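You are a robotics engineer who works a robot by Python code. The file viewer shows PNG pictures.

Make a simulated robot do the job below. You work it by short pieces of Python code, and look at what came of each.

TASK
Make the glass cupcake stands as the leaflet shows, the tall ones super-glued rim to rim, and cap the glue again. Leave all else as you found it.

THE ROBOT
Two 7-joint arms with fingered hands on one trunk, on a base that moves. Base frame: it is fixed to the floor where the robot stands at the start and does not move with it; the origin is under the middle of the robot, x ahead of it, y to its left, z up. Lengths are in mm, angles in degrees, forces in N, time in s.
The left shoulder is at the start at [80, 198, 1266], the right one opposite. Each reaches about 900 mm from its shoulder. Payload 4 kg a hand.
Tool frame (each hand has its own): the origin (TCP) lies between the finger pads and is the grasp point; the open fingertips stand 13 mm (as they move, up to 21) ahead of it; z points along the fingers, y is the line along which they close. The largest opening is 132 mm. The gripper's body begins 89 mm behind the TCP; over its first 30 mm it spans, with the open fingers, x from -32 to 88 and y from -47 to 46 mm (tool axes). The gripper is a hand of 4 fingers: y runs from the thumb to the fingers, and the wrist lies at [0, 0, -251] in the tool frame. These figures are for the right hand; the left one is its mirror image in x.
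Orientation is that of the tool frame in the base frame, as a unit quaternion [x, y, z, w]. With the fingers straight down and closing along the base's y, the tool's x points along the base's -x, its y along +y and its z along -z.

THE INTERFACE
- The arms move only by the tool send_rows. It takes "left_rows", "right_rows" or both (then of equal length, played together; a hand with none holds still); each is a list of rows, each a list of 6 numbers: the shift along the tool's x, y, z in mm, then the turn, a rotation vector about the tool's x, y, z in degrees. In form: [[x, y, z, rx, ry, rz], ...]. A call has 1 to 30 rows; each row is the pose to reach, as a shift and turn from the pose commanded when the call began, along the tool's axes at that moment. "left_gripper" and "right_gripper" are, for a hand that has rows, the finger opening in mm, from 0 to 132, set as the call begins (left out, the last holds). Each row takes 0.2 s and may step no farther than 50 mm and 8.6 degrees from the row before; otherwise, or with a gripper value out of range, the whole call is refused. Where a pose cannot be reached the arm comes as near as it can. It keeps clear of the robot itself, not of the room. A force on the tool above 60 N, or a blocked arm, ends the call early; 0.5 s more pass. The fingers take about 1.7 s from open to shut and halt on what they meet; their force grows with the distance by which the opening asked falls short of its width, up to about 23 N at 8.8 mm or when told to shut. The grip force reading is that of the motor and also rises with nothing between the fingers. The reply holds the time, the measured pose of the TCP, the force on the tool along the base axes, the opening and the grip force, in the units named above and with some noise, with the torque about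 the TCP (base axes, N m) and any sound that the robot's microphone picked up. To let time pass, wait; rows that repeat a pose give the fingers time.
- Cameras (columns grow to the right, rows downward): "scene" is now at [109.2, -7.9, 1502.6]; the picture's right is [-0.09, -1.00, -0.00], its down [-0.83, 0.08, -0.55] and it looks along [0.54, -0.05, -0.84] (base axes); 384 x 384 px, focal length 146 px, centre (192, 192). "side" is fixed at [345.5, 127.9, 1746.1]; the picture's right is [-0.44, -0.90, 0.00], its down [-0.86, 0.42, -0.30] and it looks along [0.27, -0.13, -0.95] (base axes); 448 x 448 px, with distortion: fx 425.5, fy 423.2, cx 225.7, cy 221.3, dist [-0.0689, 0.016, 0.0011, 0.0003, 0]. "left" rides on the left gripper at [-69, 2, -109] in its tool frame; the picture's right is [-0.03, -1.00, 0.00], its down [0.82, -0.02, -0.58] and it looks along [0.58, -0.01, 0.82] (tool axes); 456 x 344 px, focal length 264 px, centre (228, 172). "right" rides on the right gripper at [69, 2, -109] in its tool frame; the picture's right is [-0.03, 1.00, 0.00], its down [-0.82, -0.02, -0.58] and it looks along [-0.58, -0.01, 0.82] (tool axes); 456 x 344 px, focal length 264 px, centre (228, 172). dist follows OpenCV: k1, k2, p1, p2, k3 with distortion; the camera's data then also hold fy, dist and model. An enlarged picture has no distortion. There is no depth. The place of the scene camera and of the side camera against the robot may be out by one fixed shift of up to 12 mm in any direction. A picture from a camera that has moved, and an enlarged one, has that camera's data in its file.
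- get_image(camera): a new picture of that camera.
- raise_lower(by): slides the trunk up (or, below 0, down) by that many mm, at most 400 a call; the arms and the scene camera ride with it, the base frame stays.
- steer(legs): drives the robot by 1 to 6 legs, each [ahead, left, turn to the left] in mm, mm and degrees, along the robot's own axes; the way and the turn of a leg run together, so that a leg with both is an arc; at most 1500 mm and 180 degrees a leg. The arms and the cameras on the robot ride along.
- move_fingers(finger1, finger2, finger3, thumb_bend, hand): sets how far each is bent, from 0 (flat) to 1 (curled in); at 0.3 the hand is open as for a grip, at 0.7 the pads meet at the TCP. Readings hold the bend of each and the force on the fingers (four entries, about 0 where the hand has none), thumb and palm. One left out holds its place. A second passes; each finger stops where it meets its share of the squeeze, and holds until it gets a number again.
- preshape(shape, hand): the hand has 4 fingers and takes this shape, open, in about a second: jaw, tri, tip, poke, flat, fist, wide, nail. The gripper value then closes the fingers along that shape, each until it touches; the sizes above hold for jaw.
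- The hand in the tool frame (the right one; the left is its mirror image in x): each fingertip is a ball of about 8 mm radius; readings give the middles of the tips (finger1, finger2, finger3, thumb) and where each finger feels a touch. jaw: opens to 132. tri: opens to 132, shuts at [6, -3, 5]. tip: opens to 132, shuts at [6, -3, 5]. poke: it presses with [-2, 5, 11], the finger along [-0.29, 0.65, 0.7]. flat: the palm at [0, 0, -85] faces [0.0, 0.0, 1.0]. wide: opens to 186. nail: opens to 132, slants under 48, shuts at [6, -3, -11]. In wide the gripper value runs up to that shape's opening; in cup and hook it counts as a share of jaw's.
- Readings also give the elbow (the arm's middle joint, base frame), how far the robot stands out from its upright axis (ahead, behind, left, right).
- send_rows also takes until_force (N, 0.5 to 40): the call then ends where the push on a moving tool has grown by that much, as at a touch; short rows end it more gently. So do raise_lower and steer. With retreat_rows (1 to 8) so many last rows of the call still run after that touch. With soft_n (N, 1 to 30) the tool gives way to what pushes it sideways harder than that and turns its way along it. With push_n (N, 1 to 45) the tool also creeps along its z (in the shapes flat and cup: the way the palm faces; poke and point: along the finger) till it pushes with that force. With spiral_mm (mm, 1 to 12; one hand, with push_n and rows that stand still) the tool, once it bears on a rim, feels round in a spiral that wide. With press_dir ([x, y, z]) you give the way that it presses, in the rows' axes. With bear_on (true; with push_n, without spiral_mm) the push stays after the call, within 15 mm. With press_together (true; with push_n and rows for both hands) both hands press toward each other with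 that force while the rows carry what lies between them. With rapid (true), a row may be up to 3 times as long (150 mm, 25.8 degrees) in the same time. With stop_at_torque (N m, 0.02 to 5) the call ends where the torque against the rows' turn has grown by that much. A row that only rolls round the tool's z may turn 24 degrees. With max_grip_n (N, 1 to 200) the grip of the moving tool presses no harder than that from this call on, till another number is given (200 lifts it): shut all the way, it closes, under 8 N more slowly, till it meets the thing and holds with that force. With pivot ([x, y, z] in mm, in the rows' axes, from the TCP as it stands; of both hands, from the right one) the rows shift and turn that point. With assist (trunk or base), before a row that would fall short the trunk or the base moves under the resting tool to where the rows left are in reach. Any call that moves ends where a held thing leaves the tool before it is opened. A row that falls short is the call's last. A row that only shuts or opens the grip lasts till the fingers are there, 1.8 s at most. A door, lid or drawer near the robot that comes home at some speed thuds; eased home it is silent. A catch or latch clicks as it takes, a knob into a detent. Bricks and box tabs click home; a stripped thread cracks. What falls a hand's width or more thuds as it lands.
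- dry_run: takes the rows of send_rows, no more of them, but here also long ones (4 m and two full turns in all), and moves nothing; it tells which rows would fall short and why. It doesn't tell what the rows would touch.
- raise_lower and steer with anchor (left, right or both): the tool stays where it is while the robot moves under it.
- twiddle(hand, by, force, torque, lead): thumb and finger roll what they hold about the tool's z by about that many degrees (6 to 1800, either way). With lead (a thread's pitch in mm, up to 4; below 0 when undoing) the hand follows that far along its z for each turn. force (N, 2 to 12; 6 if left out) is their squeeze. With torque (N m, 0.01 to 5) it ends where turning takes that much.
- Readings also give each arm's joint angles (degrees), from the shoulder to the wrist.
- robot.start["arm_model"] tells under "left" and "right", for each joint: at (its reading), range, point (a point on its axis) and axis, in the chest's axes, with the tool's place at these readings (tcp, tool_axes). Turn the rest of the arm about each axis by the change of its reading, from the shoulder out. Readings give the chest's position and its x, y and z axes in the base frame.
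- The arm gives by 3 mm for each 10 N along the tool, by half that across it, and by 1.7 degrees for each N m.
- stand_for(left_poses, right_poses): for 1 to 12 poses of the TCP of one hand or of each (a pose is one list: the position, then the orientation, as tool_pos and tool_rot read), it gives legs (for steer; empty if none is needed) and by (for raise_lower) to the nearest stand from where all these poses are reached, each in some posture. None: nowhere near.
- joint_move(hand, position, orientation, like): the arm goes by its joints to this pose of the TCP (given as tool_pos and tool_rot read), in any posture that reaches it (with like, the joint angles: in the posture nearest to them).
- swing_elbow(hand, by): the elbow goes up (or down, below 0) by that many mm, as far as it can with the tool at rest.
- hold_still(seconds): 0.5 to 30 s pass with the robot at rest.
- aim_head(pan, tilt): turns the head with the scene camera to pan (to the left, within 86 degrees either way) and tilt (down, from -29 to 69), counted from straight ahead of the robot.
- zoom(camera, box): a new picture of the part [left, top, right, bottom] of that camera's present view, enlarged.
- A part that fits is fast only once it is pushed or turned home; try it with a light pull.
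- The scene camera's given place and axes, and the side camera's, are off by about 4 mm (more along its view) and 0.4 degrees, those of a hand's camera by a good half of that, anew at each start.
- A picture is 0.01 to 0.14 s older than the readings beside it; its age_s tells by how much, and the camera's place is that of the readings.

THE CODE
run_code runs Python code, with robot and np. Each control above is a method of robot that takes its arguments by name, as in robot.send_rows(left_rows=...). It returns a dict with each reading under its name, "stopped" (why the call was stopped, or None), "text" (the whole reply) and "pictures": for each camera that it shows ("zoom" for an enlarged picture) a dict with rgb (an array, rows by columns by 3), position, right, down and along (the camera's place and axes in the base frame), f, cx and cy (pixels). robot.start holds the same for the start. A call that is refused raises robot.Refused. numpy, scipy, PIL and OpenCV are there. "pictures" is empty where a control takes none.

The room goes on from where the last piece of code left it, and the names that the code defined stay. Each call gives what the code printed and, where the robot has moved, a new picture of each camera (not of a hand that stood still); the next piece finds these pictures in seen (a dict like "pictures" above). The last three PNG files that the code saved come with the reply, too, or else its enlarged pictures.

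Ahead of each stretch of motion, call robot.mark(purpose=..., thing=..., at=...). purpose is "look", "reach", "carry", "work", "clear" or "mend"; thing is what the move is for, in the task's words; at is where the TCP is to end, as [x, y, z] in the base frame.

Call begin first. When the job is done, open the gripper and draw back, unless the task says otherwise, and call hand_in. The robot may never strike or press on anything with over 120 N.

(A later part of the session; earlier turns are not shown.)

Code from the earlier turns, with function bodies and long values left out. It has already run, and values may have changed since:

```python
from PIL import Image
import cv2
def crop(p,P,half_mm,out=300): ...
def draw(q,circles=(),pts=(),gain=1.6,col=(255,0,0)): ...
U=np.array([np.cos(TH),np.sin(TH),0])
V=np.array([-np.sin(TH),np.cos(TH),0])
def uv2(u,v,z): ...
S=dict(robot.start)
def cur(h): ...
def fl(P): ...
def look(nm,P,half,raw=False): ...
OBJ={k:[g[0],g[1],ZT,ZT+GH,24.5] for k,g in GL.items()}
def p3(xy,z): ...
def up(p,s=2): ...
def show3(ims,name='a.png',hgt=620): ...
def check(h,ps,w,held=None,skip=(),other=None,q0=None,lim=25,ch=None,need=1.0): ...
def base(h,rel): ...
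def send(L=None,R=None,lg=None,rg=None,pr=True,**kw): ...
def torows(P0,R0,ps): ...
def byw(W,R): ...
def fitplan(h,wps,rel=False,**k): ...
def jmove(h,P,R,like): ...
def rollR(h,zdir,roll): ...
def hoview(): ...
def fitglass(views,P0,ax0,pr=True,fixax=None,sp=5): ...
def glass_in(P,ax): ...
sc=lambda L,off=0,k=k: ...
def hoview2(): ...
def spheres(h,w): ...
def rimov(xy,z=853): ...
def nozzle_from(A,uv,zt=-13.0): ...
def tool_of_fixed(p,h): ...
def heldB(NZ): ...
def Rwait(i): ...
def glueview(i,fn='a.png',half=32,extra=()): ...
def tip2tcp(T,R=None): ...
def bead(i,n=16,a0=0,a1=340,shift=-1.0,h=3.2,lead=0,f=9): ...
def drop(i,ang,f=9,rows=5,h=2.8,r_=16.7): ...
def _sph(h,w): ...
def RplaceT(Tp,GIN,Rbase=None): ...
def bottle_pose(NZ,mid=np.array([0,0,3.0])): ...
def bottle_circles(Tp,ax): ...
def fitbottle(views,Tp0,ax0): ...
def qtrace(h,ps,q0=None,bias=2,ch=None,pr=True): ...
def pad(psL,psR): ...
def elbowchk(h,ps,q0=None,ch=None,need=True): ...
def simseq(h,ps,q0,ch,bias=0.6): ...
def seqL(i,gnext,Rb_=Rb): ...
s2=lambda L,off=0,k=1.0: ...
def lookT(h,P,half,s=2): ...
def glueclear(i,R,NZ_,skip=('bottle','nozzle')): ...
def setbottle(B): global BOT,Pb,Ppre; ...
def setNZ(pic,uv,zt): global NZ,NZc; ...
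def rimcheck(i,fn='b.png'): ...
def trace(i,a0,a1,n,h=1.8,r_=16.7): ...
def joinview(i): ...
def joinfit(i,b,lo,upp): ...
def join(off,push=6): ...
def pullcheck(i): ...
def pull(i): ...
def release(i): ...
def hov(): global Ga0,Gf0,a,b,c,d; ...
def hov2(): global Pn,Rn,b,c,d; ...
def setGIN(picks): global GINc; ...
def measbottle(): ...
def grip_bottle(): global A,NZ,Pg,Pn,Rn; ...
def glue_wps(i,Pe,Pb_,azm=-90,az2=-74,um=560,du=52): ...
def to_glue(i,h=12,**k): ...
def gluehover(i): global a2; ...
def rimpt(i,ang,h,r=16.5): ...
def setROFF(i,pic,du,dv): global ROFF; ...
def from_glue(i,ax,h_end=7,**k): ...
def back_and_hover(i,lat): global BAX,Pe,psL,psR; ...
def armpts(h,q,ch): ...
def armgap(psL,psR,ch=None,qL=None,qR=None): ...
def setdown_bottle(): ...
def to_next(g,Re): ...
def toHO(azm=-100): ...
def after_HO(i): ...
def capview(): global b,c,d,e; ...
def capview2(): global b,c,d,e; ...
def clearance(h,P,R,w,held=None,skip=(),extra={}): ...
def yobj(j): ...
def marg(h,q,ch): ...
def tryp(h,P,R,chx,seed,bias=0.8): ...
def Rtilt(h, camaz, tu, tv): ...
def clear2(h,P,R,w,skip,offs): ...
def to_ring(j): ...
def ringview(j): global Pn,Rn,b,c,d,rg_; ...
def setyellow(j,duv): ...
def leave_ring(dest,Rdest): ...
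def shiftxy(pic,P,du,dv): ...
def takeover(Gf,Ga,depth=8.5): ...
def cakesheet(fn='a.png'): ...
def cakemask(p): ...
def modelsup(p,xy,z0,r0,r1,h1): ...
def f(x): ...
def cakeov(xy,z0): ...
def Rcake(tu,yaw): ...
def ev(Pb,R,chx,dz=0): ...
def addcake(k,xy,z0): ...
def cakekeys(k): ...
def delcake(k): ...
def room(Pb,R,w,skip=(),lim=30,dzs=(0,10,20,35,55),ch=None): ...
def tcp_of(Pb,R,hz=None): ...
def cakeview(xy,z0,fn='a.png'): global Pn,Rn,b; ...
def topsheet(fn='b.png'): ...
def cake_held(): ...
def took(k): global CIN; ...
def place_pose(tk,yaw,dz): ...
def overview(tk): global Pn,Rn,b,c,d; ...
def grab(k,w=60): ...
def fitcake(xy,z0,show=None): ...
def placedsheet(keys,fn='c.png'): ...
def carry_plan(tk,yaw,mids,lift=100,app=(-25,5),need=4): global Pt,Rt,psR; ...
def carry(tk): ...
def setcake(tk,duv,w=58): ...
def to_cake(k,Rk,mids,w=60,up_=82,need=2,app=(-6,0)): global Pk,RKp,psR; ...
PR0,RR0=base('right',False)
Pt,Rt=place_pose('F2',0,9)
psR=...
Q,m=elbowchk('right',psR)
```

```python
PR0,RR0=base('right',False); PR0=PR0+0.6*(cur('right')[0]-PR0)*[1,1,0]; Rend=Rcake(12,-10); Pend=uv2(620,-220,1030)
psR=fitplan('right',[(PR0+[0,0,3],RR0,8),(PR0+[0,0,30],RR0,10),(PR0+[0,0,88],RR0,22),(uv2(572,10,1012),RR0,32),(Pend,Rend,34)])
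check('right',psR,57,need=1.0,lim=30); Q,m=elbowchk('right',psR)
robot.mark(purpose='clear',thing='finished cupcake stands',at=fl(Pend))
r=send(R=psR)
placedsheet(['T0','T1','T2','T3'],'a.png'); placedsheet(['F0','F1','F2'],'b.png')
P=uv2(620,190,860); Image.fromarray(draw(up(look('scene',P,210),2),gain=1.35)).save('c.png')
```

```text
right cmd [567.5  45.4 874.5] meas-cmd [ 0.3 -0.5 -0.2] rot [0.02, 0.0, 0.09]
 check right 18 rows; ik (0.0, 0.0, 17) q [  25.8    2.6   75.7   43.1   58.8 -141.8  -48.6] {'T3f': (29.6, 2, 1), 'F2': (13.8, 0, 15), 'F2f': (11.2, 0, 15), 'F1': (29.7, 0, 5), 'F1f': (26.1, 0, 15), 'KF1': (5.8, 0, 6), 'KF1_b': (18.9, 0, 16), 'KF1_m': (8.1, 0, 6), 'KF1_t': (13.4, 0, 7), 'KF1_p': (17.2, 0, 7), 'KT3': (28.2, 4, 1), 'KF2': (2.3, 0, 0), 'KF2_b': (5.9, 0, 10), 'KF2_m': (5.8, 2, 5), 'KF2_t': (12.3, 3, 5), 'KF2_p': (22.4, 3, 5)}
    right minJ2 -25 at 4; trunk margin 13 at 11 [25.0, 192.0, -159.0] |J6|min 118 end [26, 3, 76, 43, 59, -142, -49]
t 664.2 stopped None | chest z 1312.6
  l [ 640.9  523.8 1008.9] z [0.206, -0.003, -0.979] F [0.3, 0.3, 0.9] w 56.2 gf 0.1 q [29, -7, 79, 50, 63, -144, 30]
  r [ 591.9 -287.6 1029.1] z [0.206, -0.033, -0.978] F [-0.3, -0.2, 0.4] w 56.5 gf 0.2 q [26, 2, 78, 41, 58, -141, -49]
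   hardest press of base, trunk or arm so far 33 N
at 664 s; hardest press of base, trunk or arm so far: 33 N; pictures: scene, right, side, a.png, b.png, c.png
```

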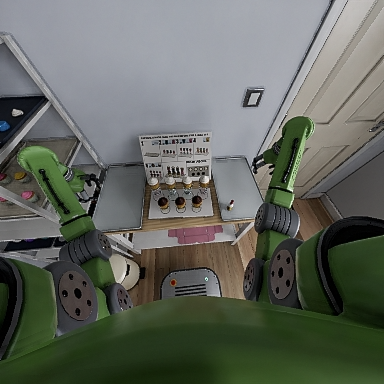

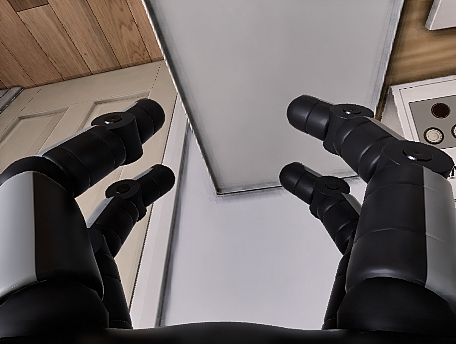

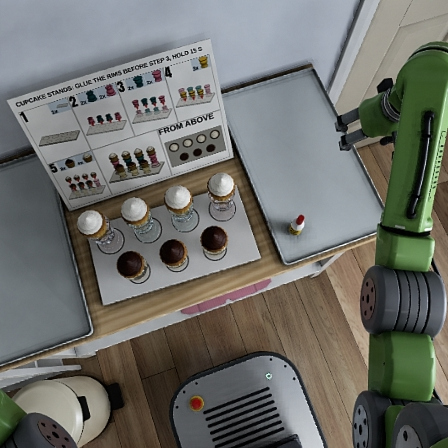

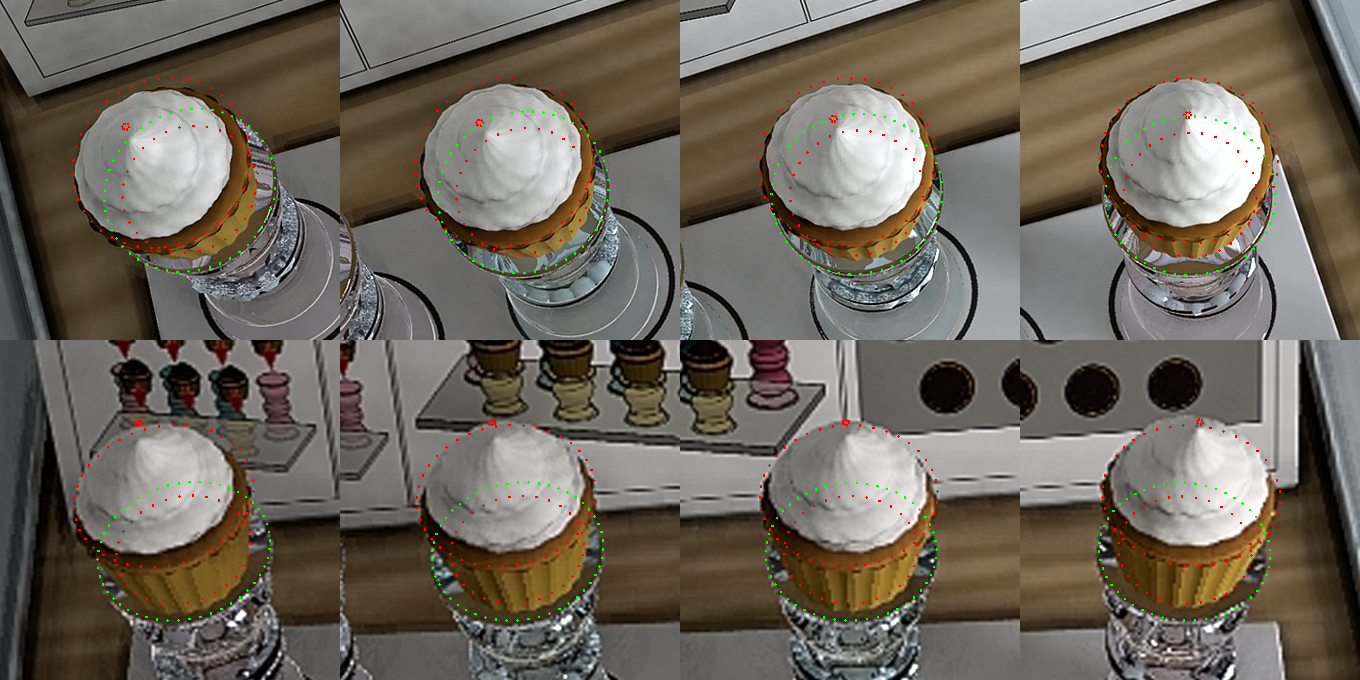

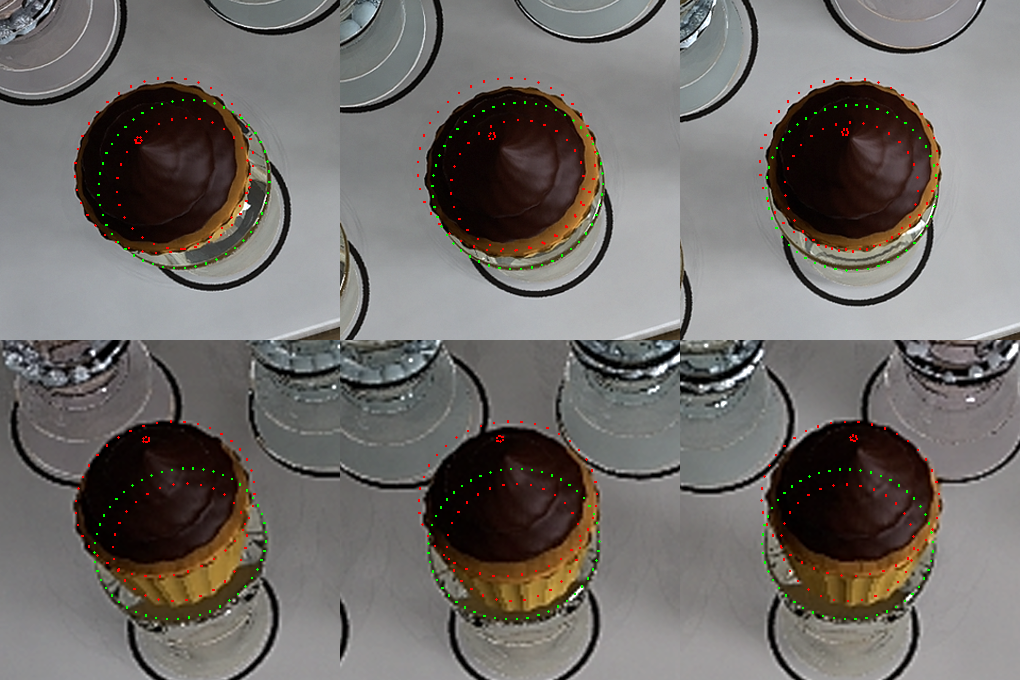

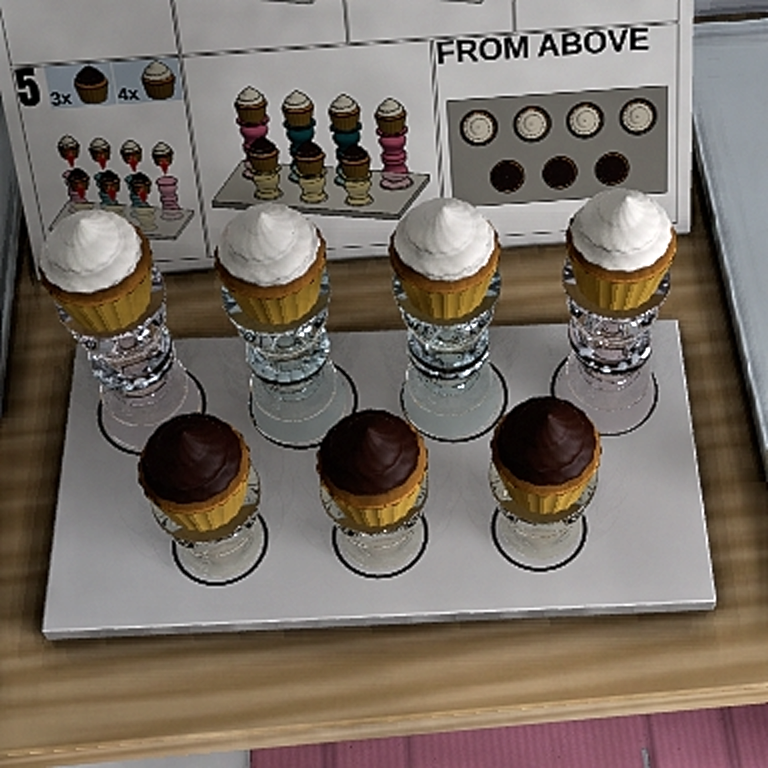

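```python
s0=robot.start['pictures']['side']['rgb']; s1=robot.get_image(camera='side')['pictures']['side']['rgb']
Image.fromarray(np.hstack([cv2.resize(x,None,fx=1.7,fy=1.7,interpolation=cv2.INTER_CUBIC) for x in(s0,s1)])).save('a.png')
P=p3(OBJ['bottle'][:2],832); show3([draw(crop(look(nm,P,70),P,62,520),gain=1.3) for nm in('side','scene')],'b.png',520)
print(S['left_tool_pos'],S['right_tool_pos'])
```

```text
[640.9, 523.8, 1008.9] [591.9, -287.6, 1029.1]
at 664 s; hardest press of base, trunk or arm so far: 33 N; pictures: a.png, b.png
```

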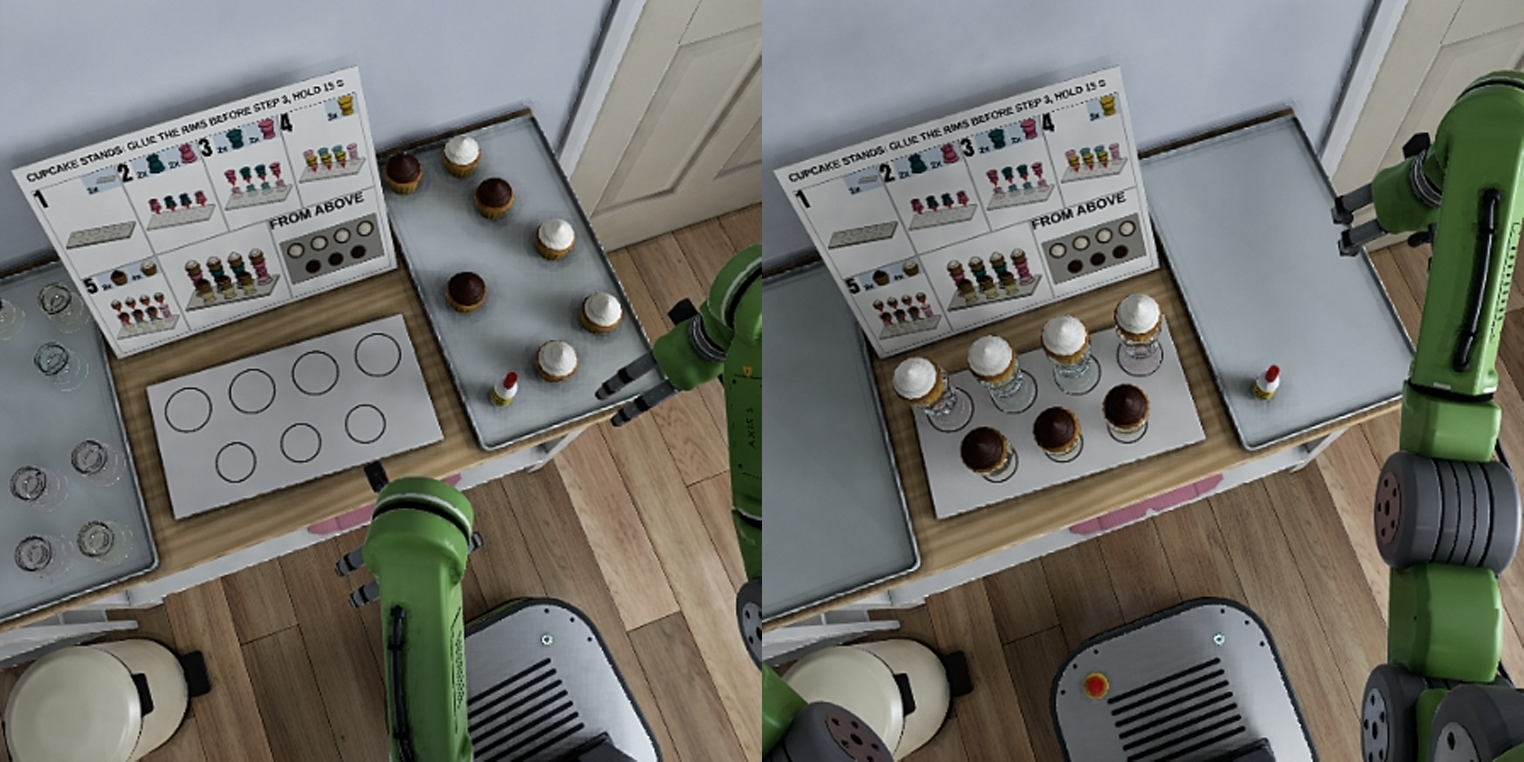

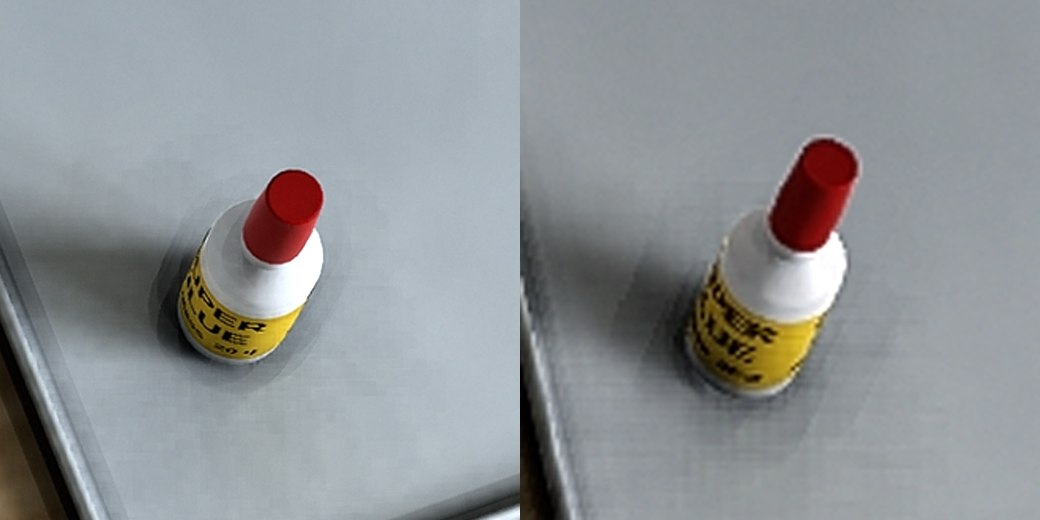

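Request:
hand_in()

```text
Handed in.
```

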